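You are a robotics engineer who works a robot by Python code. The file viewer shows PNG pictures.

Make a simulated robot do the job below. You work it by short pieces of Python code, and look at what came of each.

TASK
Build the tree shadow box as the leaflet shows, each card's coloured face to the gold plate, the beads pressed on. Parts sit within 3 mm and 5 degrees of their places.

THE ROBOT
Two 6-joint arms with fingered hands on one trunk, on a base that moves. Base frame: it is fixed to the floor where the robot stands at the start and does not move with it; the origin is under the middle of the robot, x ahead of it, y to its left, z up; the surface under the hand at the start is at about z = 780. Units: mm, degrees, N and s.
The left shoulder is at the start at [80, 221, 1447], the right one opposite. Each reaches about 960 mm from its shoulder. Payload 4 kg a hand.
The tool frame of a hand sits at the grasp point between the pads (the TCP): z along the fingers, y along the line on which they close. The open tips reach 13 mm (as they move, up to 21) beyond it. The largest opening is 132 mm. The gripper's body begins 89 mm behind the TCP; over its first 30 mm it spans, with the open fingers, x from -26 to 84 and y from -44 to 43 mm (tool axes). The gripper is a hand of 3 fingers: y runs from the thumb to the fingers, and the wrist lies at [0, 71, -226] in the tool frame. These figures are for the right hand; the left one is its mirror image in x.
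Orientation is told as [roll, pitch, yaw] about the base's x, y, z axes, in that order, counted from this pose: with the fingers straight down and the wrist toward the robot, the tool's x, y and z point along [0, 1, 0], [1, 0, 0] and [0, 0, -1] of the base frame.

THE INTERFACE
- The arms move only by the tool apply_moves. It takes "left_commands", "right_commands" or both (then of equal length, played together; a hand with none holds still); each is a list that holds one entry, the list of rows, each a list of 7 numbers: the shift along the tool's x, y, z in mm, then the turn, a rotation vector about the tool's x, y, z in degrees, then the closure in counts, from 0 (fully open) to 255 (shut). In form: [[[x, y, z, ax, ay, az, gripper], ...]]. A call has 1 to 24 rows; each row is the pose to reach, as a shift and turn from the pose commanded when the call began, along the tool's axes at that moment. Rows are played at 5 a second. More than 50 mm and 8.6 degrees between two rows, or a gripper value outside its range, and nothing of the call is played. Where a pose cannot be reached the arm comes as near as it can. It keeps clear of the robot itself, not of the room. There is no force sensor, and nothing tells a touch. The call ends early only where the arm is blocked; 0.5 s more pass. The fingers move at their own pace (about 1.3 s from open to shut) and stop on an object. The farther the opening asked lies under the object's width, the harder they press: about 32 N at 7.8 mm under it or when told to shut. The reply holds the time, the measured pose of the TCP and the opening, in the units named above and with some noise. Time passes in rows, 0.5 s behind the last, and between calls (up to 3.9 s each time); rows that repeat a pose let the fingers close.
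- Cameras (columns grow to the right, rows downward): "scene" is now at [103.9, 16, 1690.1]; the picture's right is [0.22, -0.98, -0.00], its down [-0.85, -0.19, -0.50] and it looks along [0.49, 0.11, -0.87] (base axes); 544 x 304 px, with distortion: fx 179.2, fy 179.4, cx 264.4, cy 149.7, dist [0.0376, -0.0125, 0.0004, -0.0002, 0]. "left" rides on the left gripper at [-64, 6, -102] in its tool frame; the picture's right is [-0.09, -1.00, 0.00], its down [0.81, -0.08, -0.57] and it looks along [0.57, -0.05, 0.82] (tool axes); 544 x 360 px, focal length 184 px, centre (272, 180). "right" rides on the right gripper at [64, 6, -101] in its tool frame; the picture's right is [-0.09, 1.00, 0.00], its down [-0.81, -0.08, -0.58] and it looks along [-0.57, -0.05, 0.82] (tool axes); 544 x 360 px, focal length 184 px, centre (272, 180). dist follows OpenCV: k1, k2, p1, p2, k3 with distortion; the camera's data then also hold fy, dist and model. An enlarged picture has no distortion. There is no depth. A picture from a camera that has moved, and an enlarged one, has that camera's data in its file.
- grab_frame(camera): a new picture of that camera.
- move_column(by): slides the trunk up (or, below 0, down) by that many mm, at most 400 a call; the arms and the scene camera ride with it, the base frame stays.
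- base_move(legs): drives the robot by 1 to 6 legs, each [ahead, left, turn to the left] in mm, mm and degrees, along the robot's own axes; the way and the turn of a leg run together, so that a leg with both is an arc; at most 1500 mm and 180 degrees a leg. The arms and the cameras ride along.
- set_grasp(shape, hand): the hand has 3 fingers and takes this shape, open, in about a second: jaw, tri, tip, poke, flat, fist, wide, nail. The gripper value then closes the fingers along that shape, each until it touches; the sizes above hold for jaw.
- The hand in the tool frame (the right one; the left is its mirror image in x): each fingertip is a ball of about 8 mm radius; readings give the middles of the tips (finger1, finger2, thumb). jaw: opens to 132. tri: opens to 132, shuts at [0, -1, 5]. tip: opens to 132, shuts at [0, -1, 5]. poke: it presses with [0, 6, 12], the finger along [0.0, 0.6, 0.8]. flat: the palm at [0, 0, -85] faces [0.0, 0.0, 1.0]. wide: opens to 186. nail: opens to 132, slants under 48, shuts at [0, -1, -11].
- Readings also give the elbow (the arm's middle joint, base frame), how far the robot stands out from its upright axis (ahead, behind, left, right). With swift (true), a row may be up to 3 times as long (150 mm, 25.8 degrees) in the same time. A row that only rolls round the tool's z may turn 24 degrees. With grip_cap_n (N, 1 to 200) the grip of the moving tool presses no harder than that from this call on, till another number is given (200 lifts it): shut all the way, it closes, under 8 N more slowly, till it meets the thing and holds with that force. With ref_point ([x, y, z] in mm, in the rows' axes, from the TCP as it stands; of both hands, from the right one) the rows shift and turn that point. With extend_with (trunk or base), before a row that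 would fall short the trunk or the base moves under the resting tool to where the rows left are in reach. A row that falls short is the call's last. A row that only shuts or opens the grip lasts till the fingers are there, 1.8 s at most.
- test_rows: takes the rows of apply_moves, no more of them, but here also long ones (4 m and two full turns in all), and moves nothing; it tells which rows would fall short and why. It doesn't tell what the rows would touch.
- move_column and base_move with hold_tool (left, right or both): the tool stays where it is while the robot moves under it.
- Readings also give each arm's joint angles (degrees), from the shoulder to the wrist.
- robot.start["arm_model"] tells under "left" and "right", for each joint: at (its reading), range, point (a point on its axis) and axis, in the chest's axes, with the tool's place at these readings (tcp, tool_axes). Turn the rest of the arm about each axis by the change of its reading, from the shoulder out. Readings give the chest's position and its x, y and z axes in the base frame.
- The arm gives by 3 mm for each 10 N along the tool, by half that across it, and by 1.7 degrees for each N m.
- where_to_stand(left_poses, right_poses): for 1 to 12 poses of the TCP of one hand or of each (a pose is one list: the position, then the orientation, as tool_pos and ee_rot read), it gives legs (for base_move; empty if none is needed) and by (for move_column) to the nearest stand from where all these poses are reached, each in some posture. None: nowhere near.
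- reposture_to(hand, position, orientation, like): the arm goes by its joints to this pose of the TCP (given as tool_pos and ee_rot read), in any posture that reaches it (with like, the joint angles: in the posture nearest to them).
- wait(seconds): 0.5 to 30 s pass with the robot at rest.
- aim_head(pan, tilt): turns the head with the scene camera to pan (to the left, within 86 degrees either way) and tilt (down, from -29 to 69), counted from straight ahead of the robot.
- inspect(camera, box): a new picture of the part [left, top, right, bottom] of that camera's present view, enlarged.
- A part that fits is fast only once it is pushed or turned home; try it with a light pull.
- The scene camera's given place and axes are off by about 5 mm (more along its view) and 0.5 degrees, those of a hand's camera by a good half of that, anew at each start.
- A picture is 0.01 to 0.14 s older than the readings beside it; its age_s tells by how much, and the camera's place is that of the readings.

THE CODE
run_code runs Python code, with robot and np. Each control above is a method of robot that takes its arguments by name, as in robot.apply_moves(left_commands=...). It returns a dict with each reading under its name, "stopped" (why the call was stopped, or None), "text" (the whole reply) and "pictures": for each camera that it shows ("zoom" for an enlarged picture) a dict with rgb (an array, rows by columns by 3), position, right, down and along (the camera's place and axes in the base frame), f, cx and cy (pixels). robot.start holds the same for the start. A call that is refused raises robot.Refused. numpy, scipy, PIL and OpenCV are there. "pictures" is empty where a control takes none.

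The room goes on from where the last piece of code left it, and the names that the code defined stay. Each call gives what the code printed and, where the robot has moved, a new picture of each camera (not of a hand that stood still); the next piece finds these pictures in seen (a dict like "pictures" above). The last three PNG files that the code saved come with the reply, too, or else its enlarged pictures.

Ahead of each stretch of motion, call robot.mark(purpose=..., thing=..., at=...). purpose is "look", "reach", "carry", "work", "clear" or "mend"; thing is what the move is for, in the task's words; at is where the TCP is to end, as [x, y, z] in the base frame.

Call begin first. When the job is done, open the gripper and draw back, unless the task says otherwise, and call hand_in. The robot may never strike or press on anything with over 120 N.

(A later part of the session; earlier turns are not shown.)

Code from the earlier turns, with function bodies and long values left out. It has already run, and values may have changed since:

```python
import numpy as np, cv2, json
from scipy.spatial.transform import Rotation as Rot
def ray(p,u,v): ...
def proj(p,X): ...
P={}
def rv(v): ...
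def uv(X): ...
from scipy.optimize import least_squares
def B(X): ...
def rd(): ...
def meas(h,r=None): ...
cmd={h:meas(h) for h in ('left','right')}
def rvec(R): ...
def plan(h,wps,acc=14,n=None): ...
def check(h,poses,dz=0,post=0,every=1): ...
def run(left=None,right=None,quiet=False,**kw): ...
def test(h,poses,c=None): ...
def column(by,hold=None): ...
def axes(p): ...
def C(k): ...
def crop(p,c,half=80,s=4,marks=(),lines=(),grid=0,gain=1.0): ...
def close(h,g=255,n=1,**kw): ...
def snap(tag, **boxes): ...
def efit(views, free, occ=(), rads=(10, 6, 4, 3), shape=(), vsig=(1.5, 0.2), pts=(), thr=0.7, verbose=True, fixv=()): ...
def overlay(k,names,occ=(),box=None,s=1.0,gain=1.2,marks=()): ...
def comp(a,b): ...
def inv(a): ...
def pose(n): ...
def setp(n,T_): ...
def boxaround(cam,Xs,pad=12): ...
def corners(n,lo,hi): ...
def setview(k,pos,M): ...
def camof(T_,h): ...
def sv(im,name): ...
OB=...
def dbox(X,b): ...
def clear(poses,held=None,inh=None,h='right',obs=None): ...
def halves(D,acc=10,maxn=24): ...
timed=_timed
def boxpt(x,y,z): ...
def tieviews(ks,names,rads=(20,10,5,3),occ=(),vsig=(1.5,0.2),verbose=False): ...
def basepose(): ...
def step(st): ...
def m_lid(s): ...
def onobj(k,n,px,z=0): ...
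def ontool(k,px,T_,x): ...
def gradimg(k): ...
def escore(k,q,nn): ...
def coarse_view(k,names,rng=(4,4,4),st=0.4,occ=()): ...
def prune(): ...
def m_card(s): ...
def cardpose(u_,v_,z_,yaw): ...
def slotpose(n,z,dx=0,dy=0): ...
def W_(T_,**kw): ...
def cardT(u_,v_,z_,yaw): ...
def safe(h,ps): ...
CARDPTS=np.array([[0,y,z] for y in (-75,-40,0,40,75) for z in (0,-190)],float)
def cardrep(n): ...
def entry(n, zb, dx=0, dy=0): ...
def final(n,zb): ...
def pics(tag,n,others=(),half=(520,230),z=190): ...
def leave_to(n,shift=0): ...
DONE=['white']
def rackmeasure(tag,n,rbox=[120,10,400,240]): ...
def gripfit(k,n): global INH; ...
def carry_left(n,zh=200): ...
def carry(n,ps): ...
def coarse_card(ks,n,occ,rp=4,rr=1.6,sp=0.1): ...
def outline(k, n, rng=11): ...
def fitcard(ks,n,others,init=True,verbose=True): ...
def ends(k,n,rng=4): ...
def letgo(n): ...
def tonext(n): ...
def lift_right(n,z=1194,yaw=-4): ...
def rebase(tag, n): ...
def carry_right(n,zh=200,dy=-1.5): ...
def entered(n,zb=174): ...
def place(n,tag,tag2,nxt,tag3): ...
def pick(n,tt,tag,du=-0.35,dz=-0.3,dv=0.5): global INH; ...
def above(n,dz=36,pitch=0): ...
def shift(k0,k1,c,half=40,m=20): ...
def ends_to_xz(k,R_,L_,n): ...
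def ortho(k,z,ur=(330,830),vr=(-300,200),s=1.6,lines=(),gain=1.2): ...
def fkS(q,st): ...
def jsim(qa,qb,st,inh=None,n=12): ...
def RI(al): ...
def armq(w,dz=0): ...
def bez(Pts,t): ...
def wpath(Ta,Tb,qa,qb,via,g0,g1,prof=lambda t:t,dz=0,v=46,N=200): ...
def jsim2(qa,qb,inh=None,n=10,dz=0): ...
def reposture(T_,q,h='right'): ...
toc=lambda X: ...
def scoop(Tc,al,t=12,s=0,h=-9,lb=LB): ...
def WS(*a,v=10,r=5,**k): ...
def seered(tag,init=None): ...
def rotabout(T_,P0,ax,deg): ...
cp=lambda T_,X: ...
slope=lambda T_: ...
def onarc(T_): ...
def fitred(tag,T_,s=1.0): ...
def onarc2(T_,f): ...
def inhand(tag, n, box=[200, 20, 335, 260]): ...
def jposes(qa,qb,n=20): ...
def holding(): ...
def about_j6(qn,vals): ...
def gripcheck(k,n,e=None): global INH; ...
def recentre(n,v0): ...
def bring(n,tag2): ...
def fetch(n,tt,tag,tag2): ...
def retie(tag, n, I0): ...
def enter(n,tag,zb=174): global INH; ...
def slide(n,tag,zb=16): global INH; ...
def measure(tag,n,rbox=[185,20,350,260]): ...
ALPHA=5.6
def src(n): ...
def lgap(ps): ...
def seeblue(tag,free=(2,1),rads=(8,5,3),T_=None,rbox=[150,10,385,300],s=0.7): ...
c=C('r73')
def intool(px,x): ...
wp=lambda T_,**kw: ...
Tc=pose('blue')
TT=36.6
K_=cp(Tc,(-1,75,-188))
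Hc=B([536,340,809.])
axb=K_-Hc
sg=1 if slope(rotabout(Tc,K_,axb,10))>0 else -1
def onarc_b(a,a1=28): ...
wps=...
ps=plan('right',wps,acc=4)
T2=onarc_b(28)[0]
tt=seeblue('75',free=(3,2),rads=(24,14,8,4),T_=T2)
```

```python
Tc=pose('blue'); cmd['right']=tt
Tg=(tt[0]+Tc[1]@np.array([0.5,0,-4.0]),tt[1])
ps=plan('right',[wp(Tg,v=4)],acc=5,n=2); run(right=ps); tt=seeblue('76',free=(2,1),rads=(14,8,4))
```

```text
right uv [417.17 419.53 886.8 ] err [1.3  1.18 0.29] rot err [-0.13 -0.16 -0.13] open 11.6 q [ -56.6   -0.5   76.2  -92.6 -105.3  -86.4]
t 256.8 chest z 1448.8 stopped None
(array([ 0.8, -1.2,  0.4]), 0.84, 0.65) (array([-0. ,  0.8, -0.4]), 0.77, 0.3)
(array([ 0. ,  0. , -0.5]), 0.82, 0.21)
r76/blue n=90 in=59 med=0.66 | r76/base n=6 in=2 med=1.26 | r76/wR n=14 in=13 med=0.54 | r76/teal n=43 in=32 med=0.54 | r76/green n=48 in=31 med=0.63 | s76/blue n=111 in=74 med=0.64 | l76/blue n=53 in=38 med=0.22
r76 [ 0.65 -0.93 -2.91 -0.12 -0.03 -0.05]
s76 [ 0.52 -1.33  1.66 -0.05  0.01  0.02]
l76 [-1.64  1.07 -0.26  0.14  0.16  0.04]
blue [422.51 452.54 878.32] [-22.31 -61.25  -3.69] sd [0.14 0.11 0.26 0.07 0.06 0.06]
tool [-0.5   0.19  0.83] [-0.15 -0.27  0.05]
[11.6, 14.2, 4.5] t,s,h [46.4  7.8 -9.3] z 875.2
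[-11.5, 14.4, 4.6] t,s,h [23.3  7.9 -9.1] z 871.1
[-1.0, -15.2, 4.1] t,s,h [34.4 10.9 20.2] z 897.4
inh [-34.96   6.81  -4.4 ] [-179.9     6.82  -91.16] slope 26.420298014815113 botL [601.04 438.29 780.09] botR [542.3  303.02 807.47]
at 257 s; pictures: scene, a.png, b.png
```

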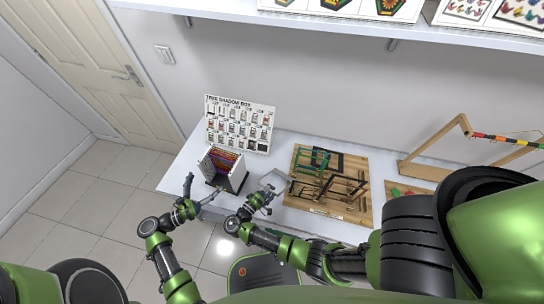

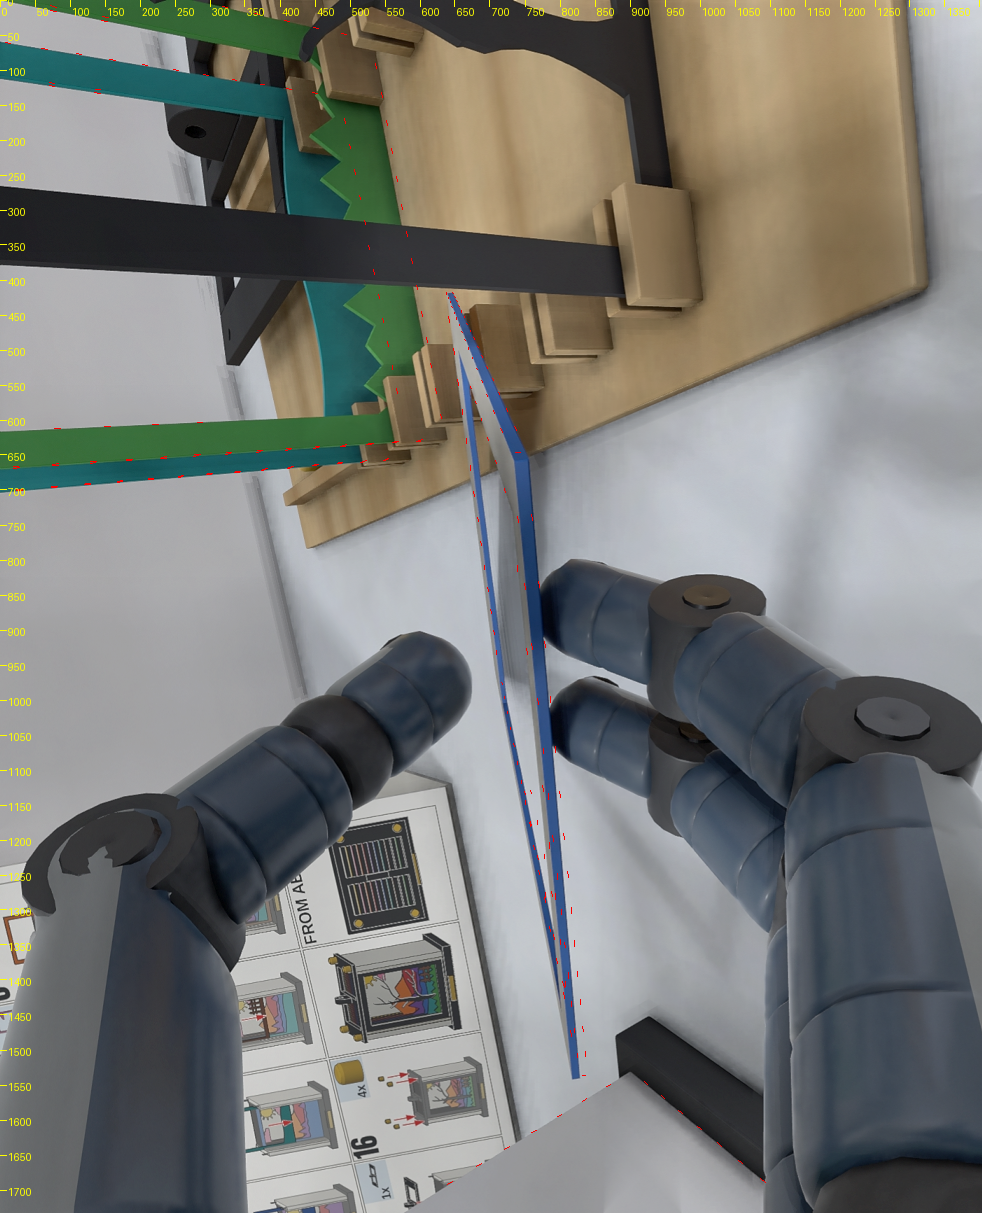

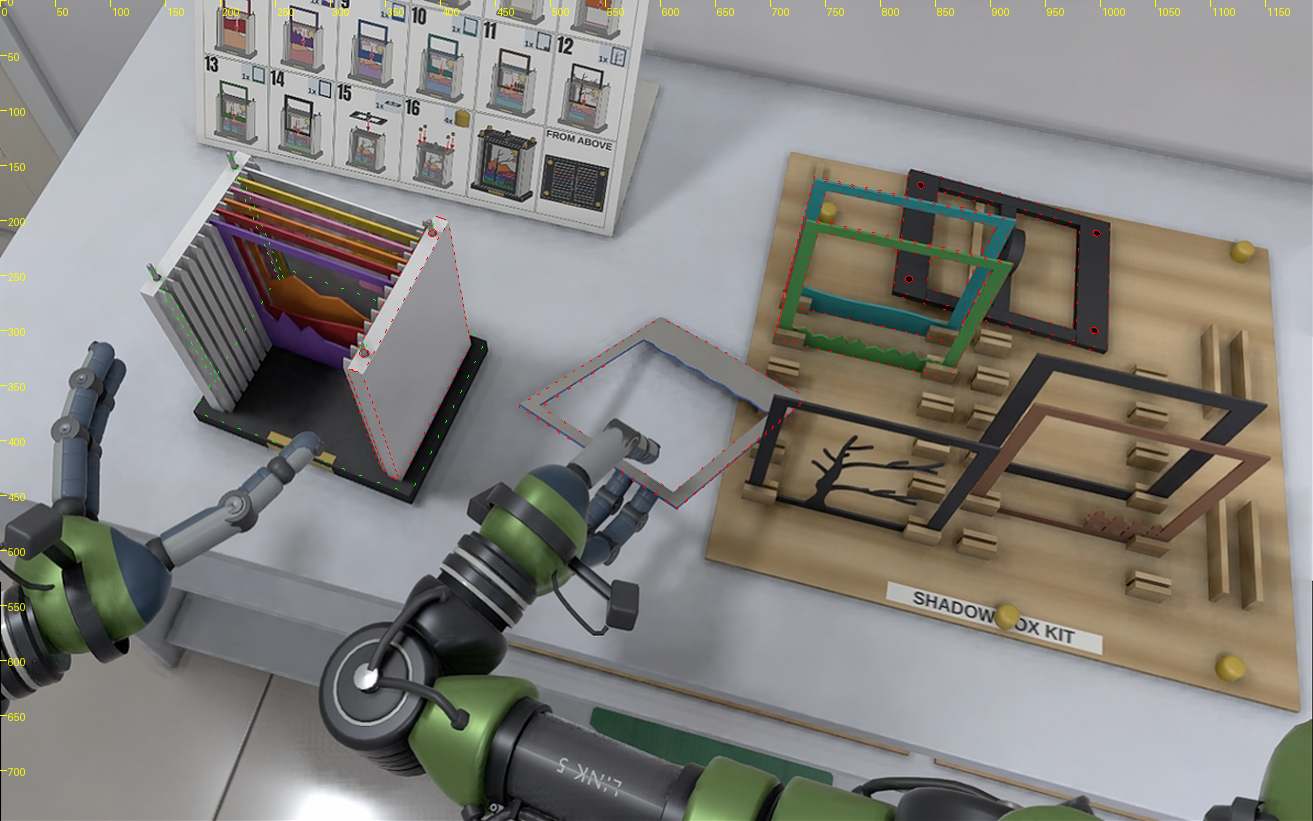

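```python
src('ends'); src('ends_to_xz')
def ends_fit(k,e0,e1,x0=-36):
    c=dict(C(k)); Tt=P[k]['cmd']['right']; pos,M=camof(Tt,'right'); c['position']=pos; c['right'],c['down'],c['along']=M.T
    def f(x):
        R=Rot.from_euler('xyz',[180,5.6,-90+x[3]],degrees=True).as_matrix()
        E=[Tt[0]+Tt[1]@(x[:3]+R@np.array([0,sy*74.9,0])) for sy in (-1,1)]
        return (proj(c,np.array(E))-np.array([e0,e1])).ravel()
    return least_squares(f,[x0,3,-3,0]).x
print(ends_fit('r75',(742,665),(823,1529)),ends_fit('r76',(745,657),(822,1539)))
close('right',255); print(rd()['right_fingertips'])
prune(); k=snap('77',right=[200,60,335,290])[0]; setview(k,*camof(cmd['right'],'right'))
sv(crop(C(k),(405,690),(405,690),0.8,grid=50),'a.png')
```

```text
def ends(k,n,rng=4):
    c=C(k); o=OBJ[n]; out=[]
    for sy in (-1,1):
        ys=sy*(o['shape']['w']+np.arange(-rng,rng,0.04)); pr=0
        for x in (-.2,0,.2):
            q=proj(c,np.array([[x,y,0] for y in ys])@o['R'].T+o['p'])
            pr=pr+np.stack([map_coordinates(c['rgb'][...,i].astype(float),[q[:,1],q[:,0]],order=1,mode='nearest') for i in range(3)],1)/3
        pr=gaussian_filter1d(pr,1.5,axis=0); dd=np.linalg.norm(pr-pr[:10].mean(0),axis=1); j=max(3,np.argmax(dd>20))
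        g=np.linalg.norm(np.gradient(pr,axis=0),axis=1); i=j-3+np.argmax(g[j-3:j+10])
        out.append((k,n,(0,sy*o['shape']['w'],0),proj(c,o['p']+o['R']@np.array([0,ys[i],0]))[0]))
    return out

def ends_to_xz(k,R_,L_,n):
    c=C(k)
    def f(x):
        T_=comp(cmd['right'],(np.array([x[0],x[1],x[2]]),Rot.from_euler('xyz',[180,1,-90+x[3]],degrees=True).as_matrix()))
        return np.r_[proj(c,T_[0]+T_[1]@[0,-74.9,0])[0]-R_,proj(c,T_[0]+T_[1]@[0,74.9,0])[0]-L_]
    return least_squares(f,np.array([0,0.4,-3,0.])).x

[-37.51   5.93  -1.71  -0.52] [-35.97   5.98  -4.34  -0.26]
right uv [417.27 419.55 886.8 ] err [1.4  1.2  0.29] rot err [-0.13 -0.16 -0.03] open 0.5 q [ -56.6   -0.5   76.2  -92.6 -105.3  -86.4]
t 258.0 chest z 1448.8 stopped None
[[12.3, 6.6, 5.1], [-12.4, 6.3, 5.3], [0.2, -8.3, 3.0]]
at 258 s; pictures: scene, right, a.png
```

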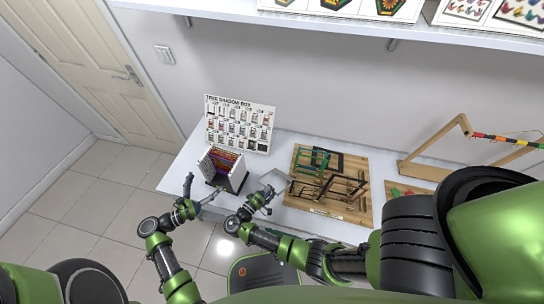

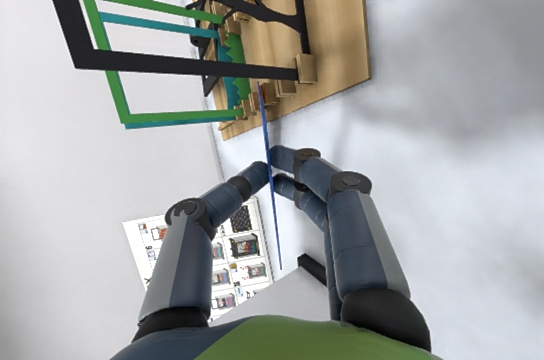

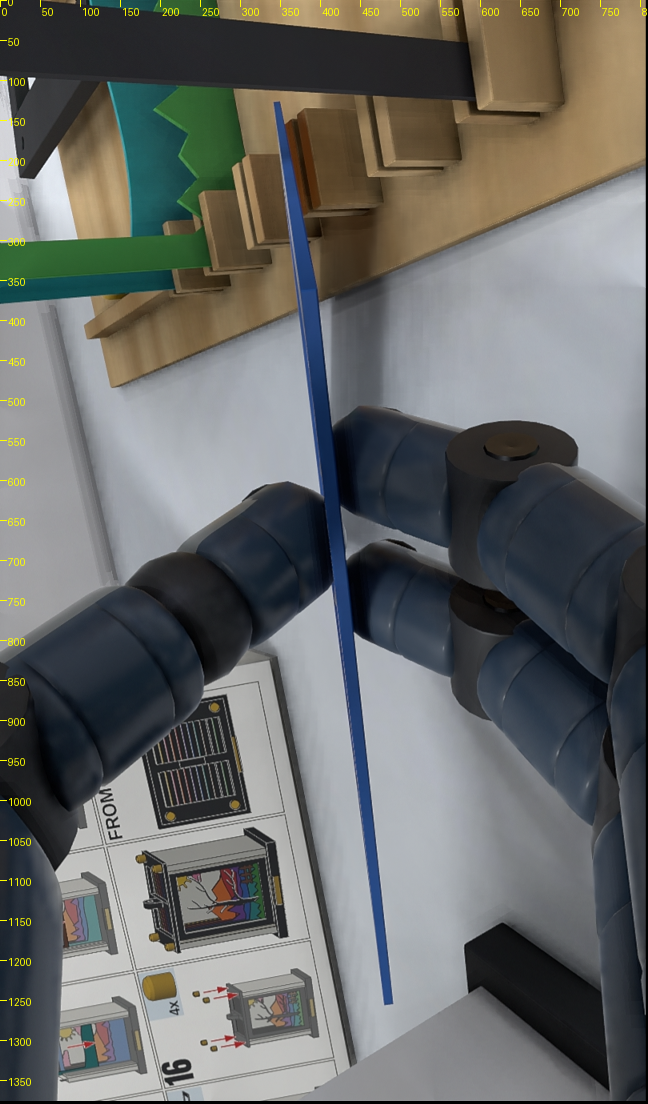

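```python
x=ends_fit('r77',(385,362),(485,1253)); print(x, holding())
INH=(x[:3],Rot.from_euler('xyz',[180,ALPHA,-90+x[3]],degrees=True).as_matrix())
setp('blue',comp(cmd['right'],INH)); e=ends('r77','blue',3); print([np.round(a[3]) for a in e]); x=ends_fit('r77',e[0][3],e[1][3]); print(x)
INH=(x[:3],Rot.from_euler('xyz',[180,ALPHA,-90+x[3]],degrees=True).as_matrix())
T0_=comp(cmd['right'],INH); T1_=cardT(520,455,1077,-6.71)
b0=cp(T0_,(0,0,-190)); b1=cp(T1_,(0,0,-190)); w=rvec(T1_[1]@T0_[1].T); D=[]
for t in np.linspace(0,1,150):
    R=rv(w*t)@T0_[1]; b=b0+(b1-b0)*(0.6*t+0.4*t*t); T_=(b+R@[0,0,190.],R); D.append((*comp(T_,inv(INH)),255,14+22*min(1,2*t)))
ps=timed(D,7); check('right',ps,every=2); test('right',ps)
OB4=dict(tree=([453,180,780],[460,337.5,976]),green=([598,180,780],[642,338,976]),rods=OB['rods'],hold=([450,312,780],[645,341,809]),table=([324,0,700],[900,900,780]))
clear(ps,CARDPTS,INH,obs=OB4); print(lgap(ps[::2]))
for p,R,g in ps[::2]:
    T_=comp((p,R),INH); print(round(slope(T_)),[np.round(uv(cp(T_,x))).astype(int).tolist() for x in ((0,75,-190),(0,-75,-190),(0,-75,0))])
```

```text
[-35.07  -0.    -6.78   0.14] 14.75
[array([388., 390.]), array([ 485., 1255.])]
[-38.09  -0.1   -5.55   0.14]
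0 [416 418 889] tilt 56 wrist [214 521 958] low 869 d 604 ([-56, -1, 78, -92, -105, -88], 10.2)
2 [420 417 905] tilt 52 wrist [222 514 991] low 885 d 574 ([-55, -4, 87, -89, -102, -93], 13.2)
4 [428 415 929] tilt 45 wrist [ 238  504 1039] low 909 d 533 ([-52, -6, 97, -84, -98, -100], 17.2)
6 [439 413 957] tilt 37 wrist [ 264  491 1097] low 938 d 486 ([-47, -7, 108, -77, -94, -109], 21.0)
8 [455 411 991] tilt 27 wrist [ 304  472 1163] low 973 d 440 ([-40, -5, 117, -65, -92, -121], 23.0)
10 [ 477  411 1025] tilt 15 wrist [ 359  452 1227] low 1009 d 410 ([-30, 0, 123, -49, -95, -134], 20.4)
12 [ 498  413 1052] tilt 4 wrist [ 416  435 1274] low 1038 d 408 ([-21, 7, 123, -36, -101, -143], 14.0)
14 [ 511  416 1067] tilt 3 wrist [ 454  426 1297] low 1054 d 418 ([-16, 12, 121, -28, -106, -147], 9.4)
16 [ 515  417 1071] tilt 6 wrist [ 467  423 1303] low 1059 d 424 ([-15, 14, 120, -25, -107, -147], 7.9)
every row is in reach
right fingertips at the last pose, as now bent (base frame): [[593.0, 268.0, 1068.0], [601.0, 290.0, 1068.0], [610.0, 274.0, 1069.0]]
{'tree': (45, 7), 'green': (40, 0), 'rods': (60, 16), 'hold': (0, 0), 'table': (2, 0)}
[47, 39, 43, 72, 125, 180, 204, 220, 226]
29 [[604, 441, 783], [543, 306, 807], [398, 387, 898]]
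33 [[599, 445, 787], [543, 309, 812], [403, 385, 915]]
39 [[593, 452, 794], [541, 314, 818], [412, 383, 939]]
48 [[584, 462, 805], [539, 321, 827], [425, 380, 967]]
58 [[572, 476, 821], [534, 332, 840], [444, 377, 1001]]
70 [[557, 494, 842], [528, 348, 856], [468, 376, 1034]]
81 [[542, 513, 865], [520, 365, 872], [492, 377, 1060]]
88 [[532, 525, 881], [514, 376, 883], [506, 379, 1073]]
code127:9: RuntimeWarning: invalid value encountered in arcsin
  slope=lambda T_:np.degrees(np.arcsin(T_[1][2,2]))
Traceback (most recent call last):
  File "code175", line 13, in <module>
    T_=comp((p,R),INH); print(round(slope(T_)),[np.round(uv(cp(T_,x))).astype(int).tolist() for x in ((0,75,-190),(0,-75,-190),(0,-75,0))])
                              ~~~~~^^^^^^^^^^^
ValueError: cannot convert float NaN to integer
at 258 s; pictures: scene
```

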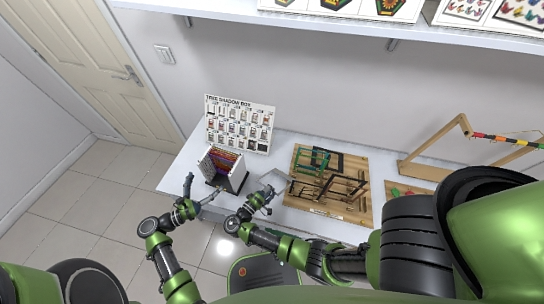

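```python
slope=lambda T_:np.degrees(np.arcsin(np.clip(T_[1][2,2],-1,1)))
prune(); ks=snap('77',scene=[175,120,375,245],left=[170,100,460,280]); oc=DONE+['tree','brown','black']
for k in ('s','l'): c=C(k+'76'); setview(k+'77',c['position'],axes(c))
tieviews(['s77'],['base','wL','wR','lid','teal','green'],occ=oc+['blue'],rads=(4,3),vsig=(3,.3)); tieviews(['l77'],['base','wL','wR'],occ=DONE,rads=(4,3),vsig=(2,.2))
T76=pose('blue'); setp('blue',comp(cmd['right'],(np.array([-36,0,-4.]),RI(5.6))))
efit({k:['blue'] for k in ks},{'blue':(3,2)},occ=oc+['base','wL','wR'],rads=(12,8,5,3),fixv=ks)
T2=pose('blue'); print([np.round(uv(cp(T2,x)),1) for x in ((0,75,0),(0,-75,0),(0,75,-190),(0,-75,-190))])
for nm,t_ in (('cmd',cmd['right']),('tt',tt),('meas',meas('right'))):
    I_=comp(inv(t_),T2); print(nm,I_[0],Rot.from_matrix(I_[1]).as_euler('xyz',degrees=True))
q=proj(C('s77'),cp(T2,(0,-20,-50)))[0]
sv(overlay('s77',['blue'],box=(q[0]-170,q[1]-140,q[0]+170,q[1]+140),s=3.5),'a.png'); sv(overlay('r77',['blue'],s=0.9),'b.png')
q=proj(C('l77'),cp(T2,(0,0,-60)))[0]; sv(overlay('l77',['blue'],box=(q[0]-330,q[1]-260,q[0]+330,q[1]+260),s=1.8),'c.png')
```

```text
s77/blue n=112 in=91 med=0.63 | l77/blue n=60 in=49 med=0.33
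s77 [ 0.44 -1.32  1.66 -0.05  0.02  0.02]
l77 [-1.65  1.1  -0.25  0.14  0.16  0.04]
blue [426.47 452.53 883.24] [-18.06 -60.07  -7.98] sd [0.23 0.16 0.39 0.09 0.07 0.19]
[array([456.3, 520.4, 871.6]), array([396.6, 384.7, 894.8]), array([603.2, 440.3, 781.5]), array([543.5, 304.7, 804.7])]
cmd [-35.57   0.2   -5.11] [-179.24    5.28  -89.62]
tt [-35.74   0.55  -4.23] [-179.23    4.98  -89.6 ]
meas [-33.96   1.08  -5.5 ] [-179.16    5.09  -89.6 ]
at 258 s; pictures: a.png, b.png, c.png
```

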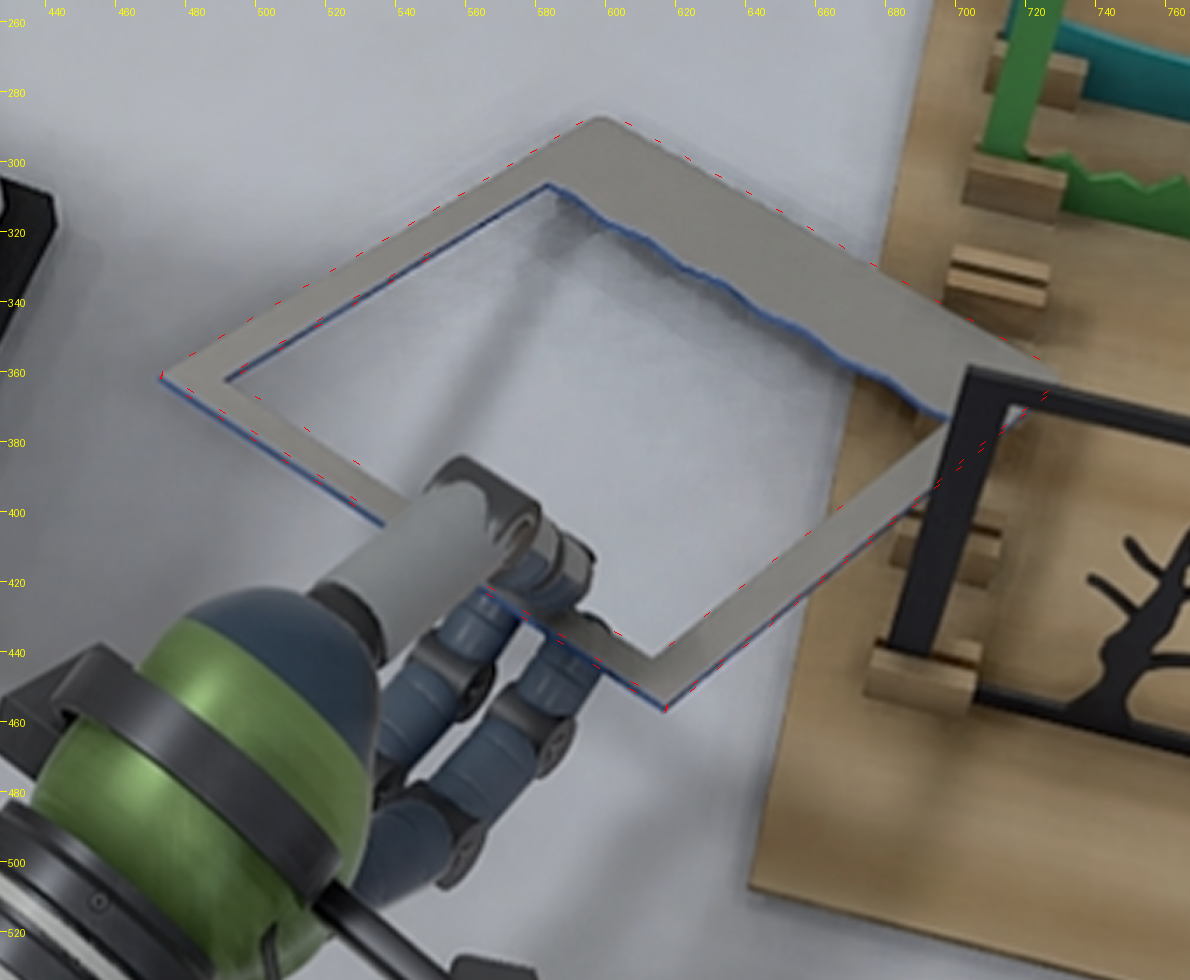

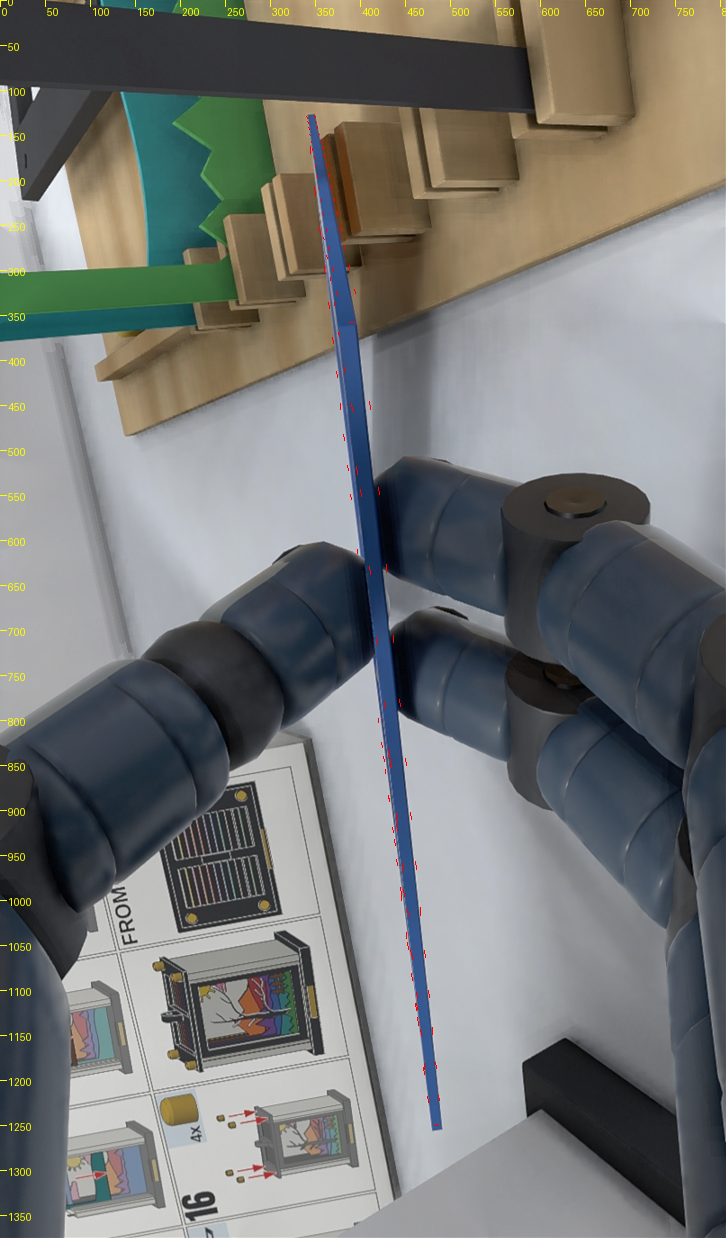

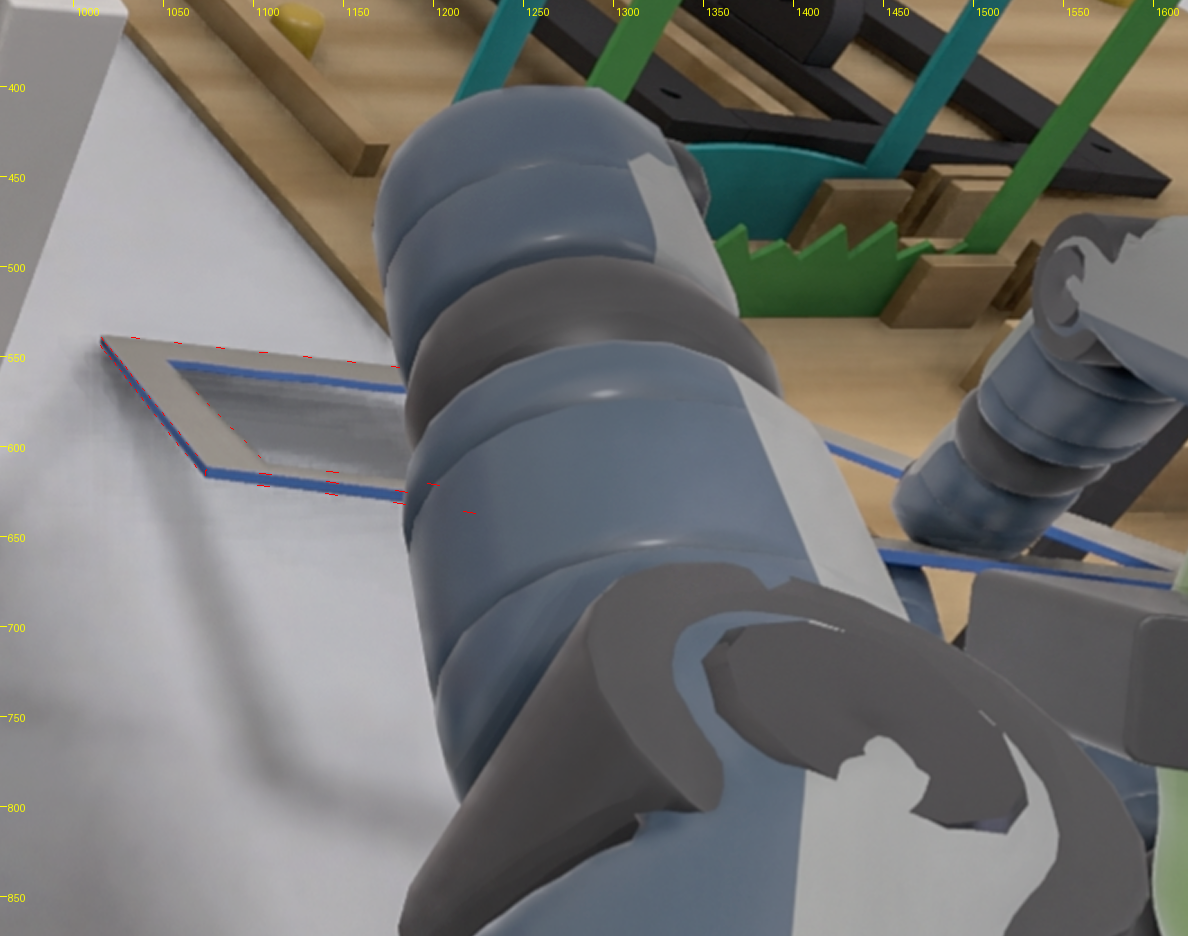

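```python
INH=(np.array([-35.6,0.1,-5.0]),Rot.from_euler('xyz',[-179.3,ALPHA,-89.75],degrees=True).as_matrix())
T0_=comp(cmd['right'],INH); T1_=cardT(505,460,1077,-6.71)
b0=cp(T0_,(0,0,-190)); b1=cp(T1_,(0,0,-190)); w=rvec(T1_[1]@T0_[1].T); D=[]
for t in np.linspace(0,1,150):
    R=rv(w*t)@T0_[1]; b=b0+(b1-b0)*(0.7*t+0.3*t*t); T_=(b+R@[0,0,190.],R); D.append((*comp(T_,inv(INH)),255,14+22*min(1,2*t)))
ps=timed(D,7); safe('right',ps); clear(ps,CARDPTS,INH,obs=OB4)
robot.mark(purpose='mend',thing='blue card',at=[float(x) for x in ps[-1][0]])
run(right=ps); print(holding(),rd()['right_fingertips'])
prune(); k=snap('78',right=[200,60,335,290])[0]; setview(k,*camof(cmd['right'],'right')); setp('blue',comp(cmd['right'],INH))
sv(overlay(k,['blue'],s=0.8),'a.png')
```

```text
{'tree': (50, 7), 'green': (40, 0), 'rods': (55, 16), 'hold': (0, 0), 'table': (2, 0)}
right uv [ 501.81  425.25 1073.  ] err [1.21 0.64 0.57] rot err [-0.17 -0.39 -0.36] open 0.2 q [ -17.6   13.1  121.4  -27.4 -108.3 -146.2]
t 261.9 chest z 1449.4 stopped None
14.75 [[12.3, 6.6, 5.1], [-12.4, 6.3, 5.3], [0.2, -8.3, 3.0]]
at 262 s; pictures: scene, right, a.png
```

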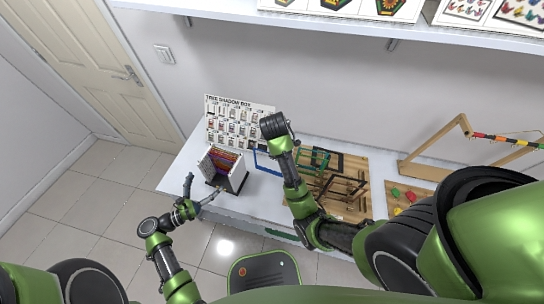

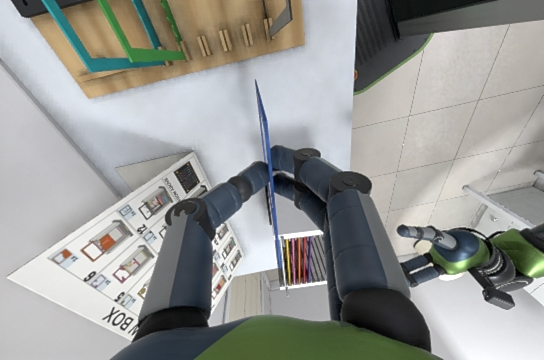

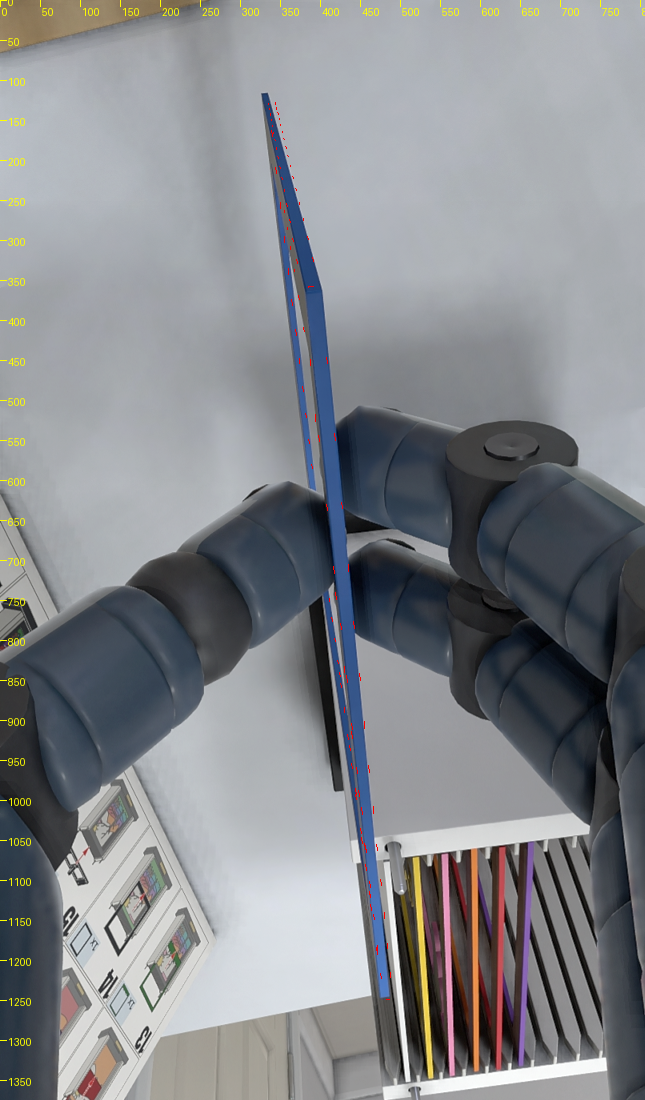

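```python
robot.mark(purpose='carry',thing='blue card',at=[float(x) for x in comp(final('blue',20),inv(INH))[0]])
column(133,'left'); print(holding())
INH=(np.array([-35.8,0.1,-4.8]),Rot.from_euler('xyz',[-179.4,6.6,-89.6],degrees=True).as_matrix())
n='blue'; q=uv(comp(cmd['right'],INH)[0]); s=uv(slotpose(n,0)[0]); print(q,s)
ps=plan('right',[W_(cardT(s[0],s[1],1211,-6.71),r=12,v=40),W_(final(n,200),v=10)],acc=10); check('right',ps,every=3); clear(ps,CARDPTS,INH,obs=dict(rods=([400,590,780],[545,780,991]))); safe('right',ps)
run(right=ps); print(holding()); ks=measure('79',n,rbox=[185,40,350,290])
```

```text
left uv [ 338.35  689.92 1009.8 ] err [ 5.43 -3.5  -0.2 ] rot err [ 0.1  -0.01 -0.06] open 131.9 q [  31.8   -9.    71.4   83.2 -102.6  -28.6]
right uv [ 500.75  424.57 1205.6 ] err [ 0.14 -0.04  0.17] rot err [-0.06 -0.3  -0.37] open 0.2 q [ -17.6   13.3  121.6  -27.4 -108.6 -146.4]
t 264.5 chest z 1579.5 stopped None
14.75
[ 505.   460.2 1209.8] [465.1  684.44 800.14]
0 [ 500  429 1205] tilt 6 wrist [ 452  437 1437] low 1193 d 420 ([-18, 14, 121, -27, -109, -146], 6.0)
3 [ 488  495 1206] tilt 6 wrist [ 441  503 1438] low 1193 d 458 ([-25, 19, 113, -30, -110, -140], 5.5)
6 [ 469  605 1206] tilt 6 wrist [ 424  612 1439] low 1193 d 533 ([-35, 29, 97, -32, -108, -130], 6.9)
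9 [ 461  649 1190] tilt 7 wrist [ 417  656 1423] low 1177 d 571 ([-38, 33, 88, -32, -105, -124], 10.3)
10 [ 461  649 1186] tilt 7 wrist [ 417  656 1418] low 1172 d 572 ([-38, 32, 87, -32, -104, -124], 10.9)
{'rods': (8, 10)}
right uv [ 461.43  650.49 1186.  ] err [0.72 1.63 0.5 ] rot err [-0.19 -0.38 -0.51] open 0.2 q [ -37.8   32.4   87.1  -32.7 -104.  -123.7]
t 267.6 chest z 1578.9 stopped None
14.75
[0.71, 0.78, 0.77] l/base 4/15 1.54 | l/wL 73/85 0.47 | l/wR 66/89 0.73 | s/base 8/15 0.85 | s/wL 79/84 0.15 | s/wR 42/59 0.42 | r/base 8/23 1.18 | r/wL 17/34 0.96 | r/wR 82/102 0.44
tool [-0.54  0.39  0.56] [-0.17 -0.41 -0.49] view [ 0.71 -2.31 -0.48  0.02 -0.07  0.15]
outline n=52 in=46 med=0.48 ends [ 0.  -0.4 -1.2 -4.3]
blue {'botL': [2.57, 72.34, 198.83], 'botR': [1.24, -77.43, 201.24], 'top': [-0.26, 0.52, 389.8]} angles [-0.92 -0.66 -0.5 ]
l 23/33 0.60 | s 11/12 0.52 | r 50/78 0.76
inh [-35.97  -0.12  -4.53] [179.82   6.7  -89.48]
blue {'botL': [2.41, 72.33, 199.03], 'botR': [0.81, -77.44, 201.42], 'top': [-0.11, 0.5, 389.99]} angles [-0.92 -0.53 -0.6 ]
at 268 s; pictures: scene, right, a.png
```

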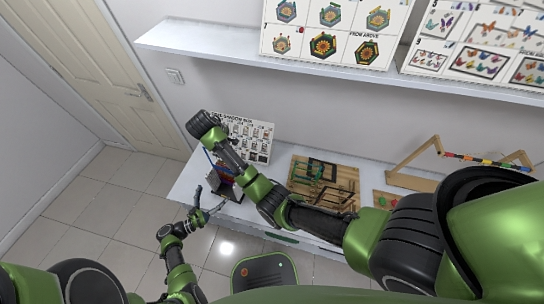

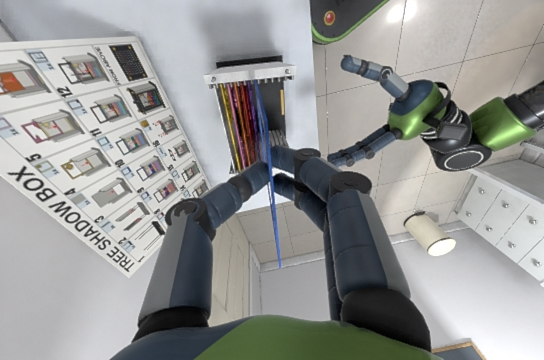

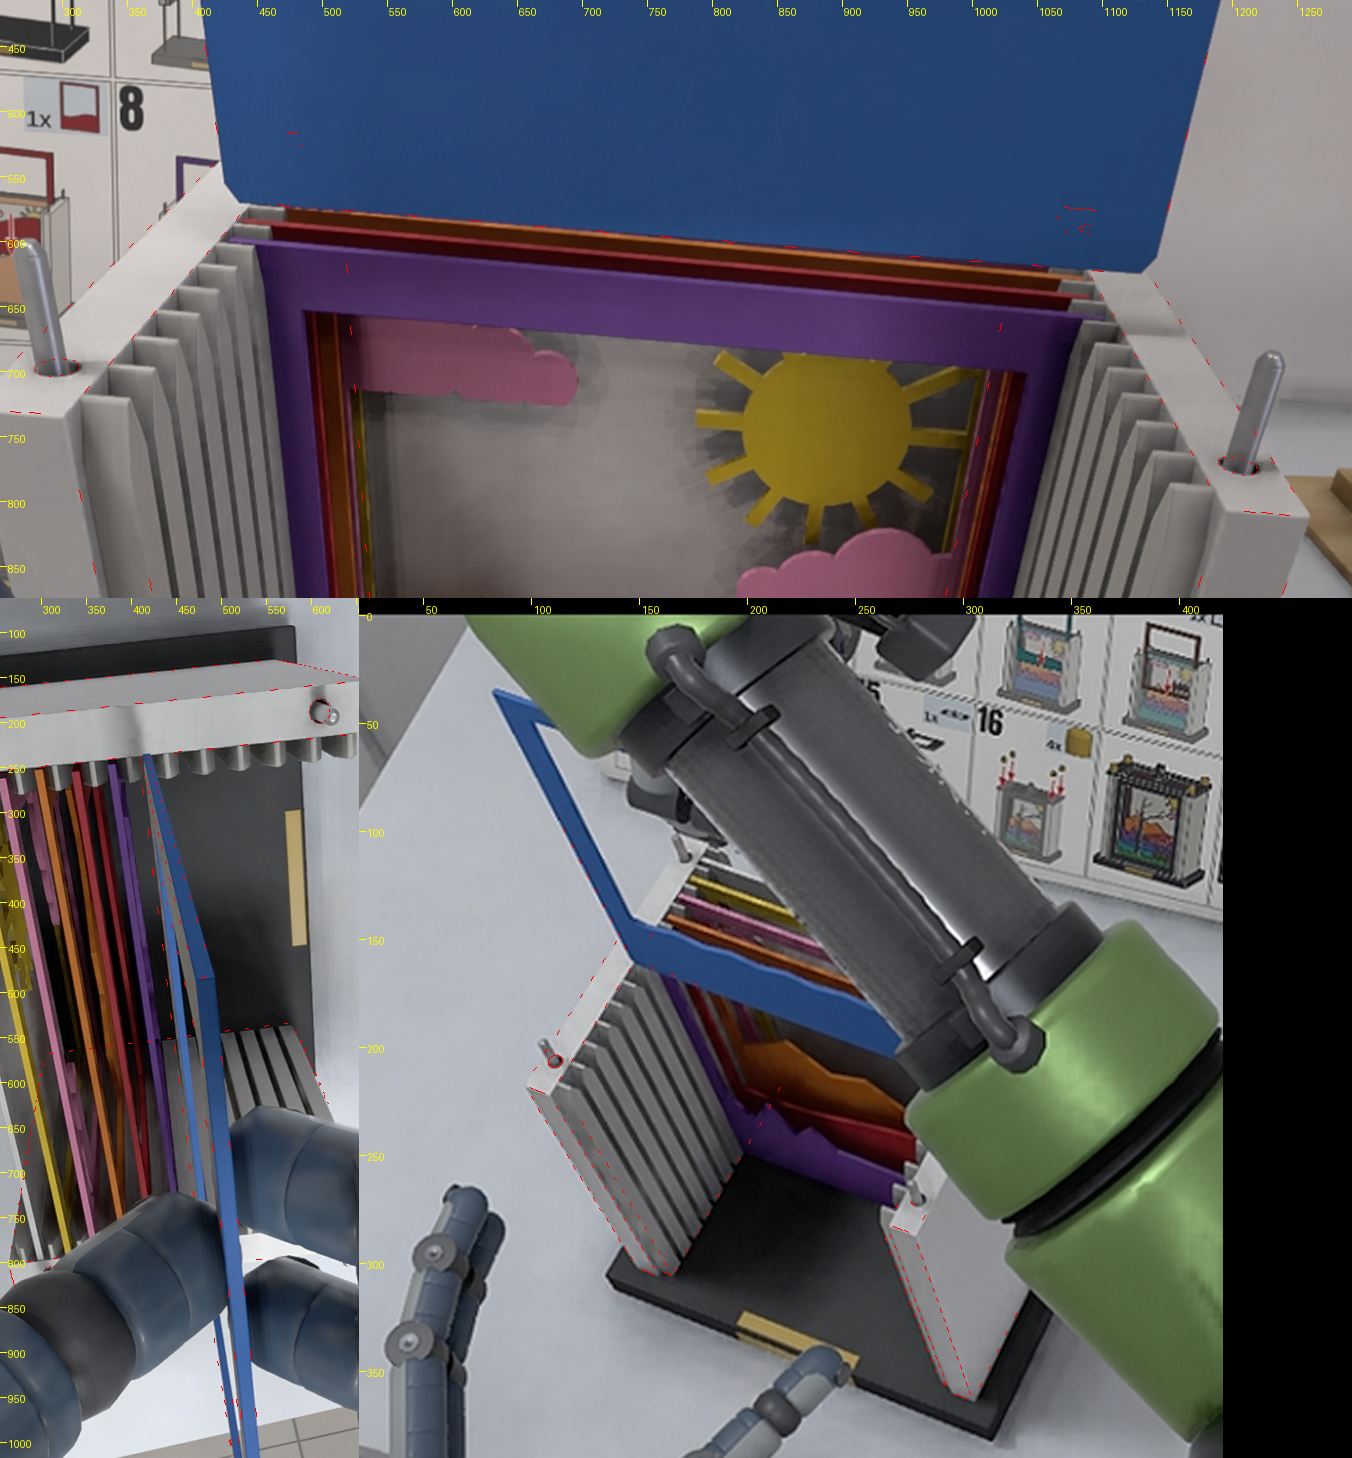

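```python
n='blue'; enter(n,'79'); measure('80',n,rbox=[185,40,350,290]); print(entered(n))
```

```text
right uv [ 460.83  652.4  1158.  ] err [ 1.98  0.26 -1.57] rot err [-0.01  0.03 -0.02] open 0.2 q [ -38.    31.    84.9  -32.3 -101.1 -121.5]
t 269.4 chest z 1578.9 stopped None
[0.69, 0.78, 0.76] l/base 4/13 1.54 | l/wL 69/82 0.50 | l/wR 60/86 0.70 | s/base 9/15 0.90 | s/wL 79/83 0.14 | s/wR 38/54 0.38 | r/base 9/22 1.14 | r/wL 7/21 1.28 | r/wR 86/100 0.35
tool [-0.06 -1.68  0.75] [-0.03  0.06 -0.02] view [-0.25 -0.58 -1.71 -0.04 -0.04  0.13]
outline n=51 in=46 med=0.12 ends [-0.1  0.1 -0.2 -4.8]
blue {'botL': [1.95, 74.1, 173.4], 'botR': [0.33, -75.68, 175.26], 'top': [-1.6, 1.6, 364.09]} angles [-0.71 -0.84 -0.61]
l 24/31 0.44 | s 8/10 0.54 | r 64/84 0.36
inh [-36.01  -0.15  -4.49] [-179.88    6.93  -89.41]
blue {'botL': [1.64, 74.25, 173.53], 'botR': [-0.19, -75.53, 175.26], 'top': [-1.58, 1.58, 364.17]} angles [-0.66 -0.7  -0.69]
True
at 269 s; pictures: scene, right, a.png
```

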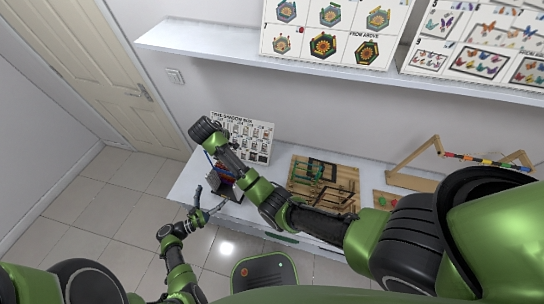

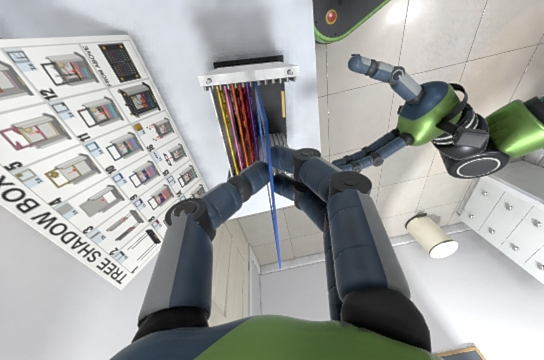

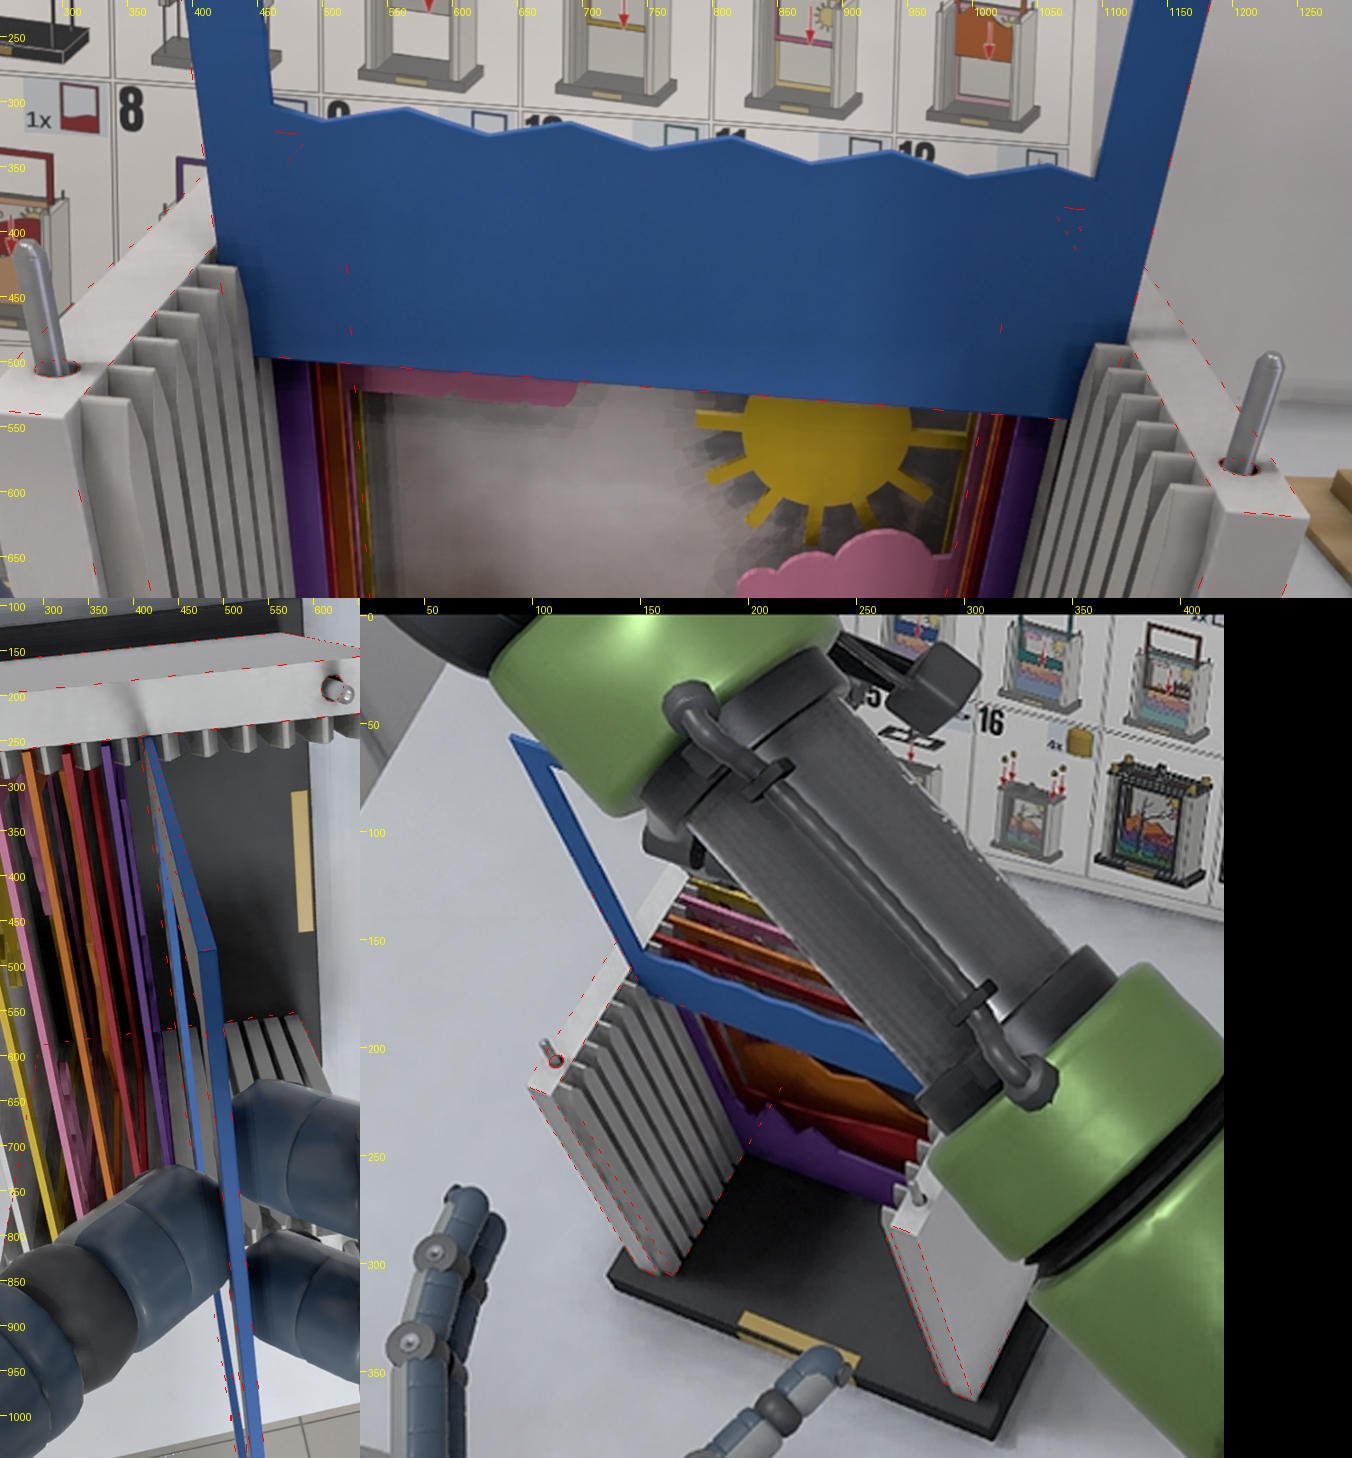

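```python
assert slide(n,'80',zb=17) is None
letgo(n); tonext('teal'); tt=rackmeasure('81','teal')
k=snap('81',left=boxaround('left',corners('base',(-75,-100,0),(75,100,210))))[0]; sv(crop(C(k),(C(k)['rgb'].shape[1]//2,C(k)['rgb'].shape[0]//2),(C(k)['rgb'].shape[1]//2,C(k)['rgb'].shape[0]//2),0.7),'b.png')
```

```text
right uv [ 459.93  649.48 1001.8 ] err [-0.48  0.55 -0.37] rot err [ 0.11 -0.11  0.22] open 6.9 q [ -40.1   25.3   66.5  -38.2  -78.8 -106.3]
t 273.3 chest z 1578.8 stopped None
right uv [ 645.35  264.29 1011.2 ] err [4.36 2.74 0.  ] rot err [-0.  -0.1  0.3] open 6.1 q [  11.6    6.6   94.1   -9.4  -61.7 -165.6]
t 277.5 chest z 1579.0 stopped None
(array([ 3.5,  2.5, -0.5]), 0.83, 0.29)
tree 16/18 0.35 | green 51/61 0.60 | teal 21/47 1.23 | lid 51/62 0.50
tool [ 644.51  263.9  1011.18] [ 3.52  2.34 -0.02] [0.   0.01 0.13]
teal [639.45 262.17 975.23] moved [-0.13  0.12  0.08] [ 0.17 -0.03 -0.54] [(np.int64(39), 40)]
at 277 s; pictures: scene, right, a.png, b.png
```

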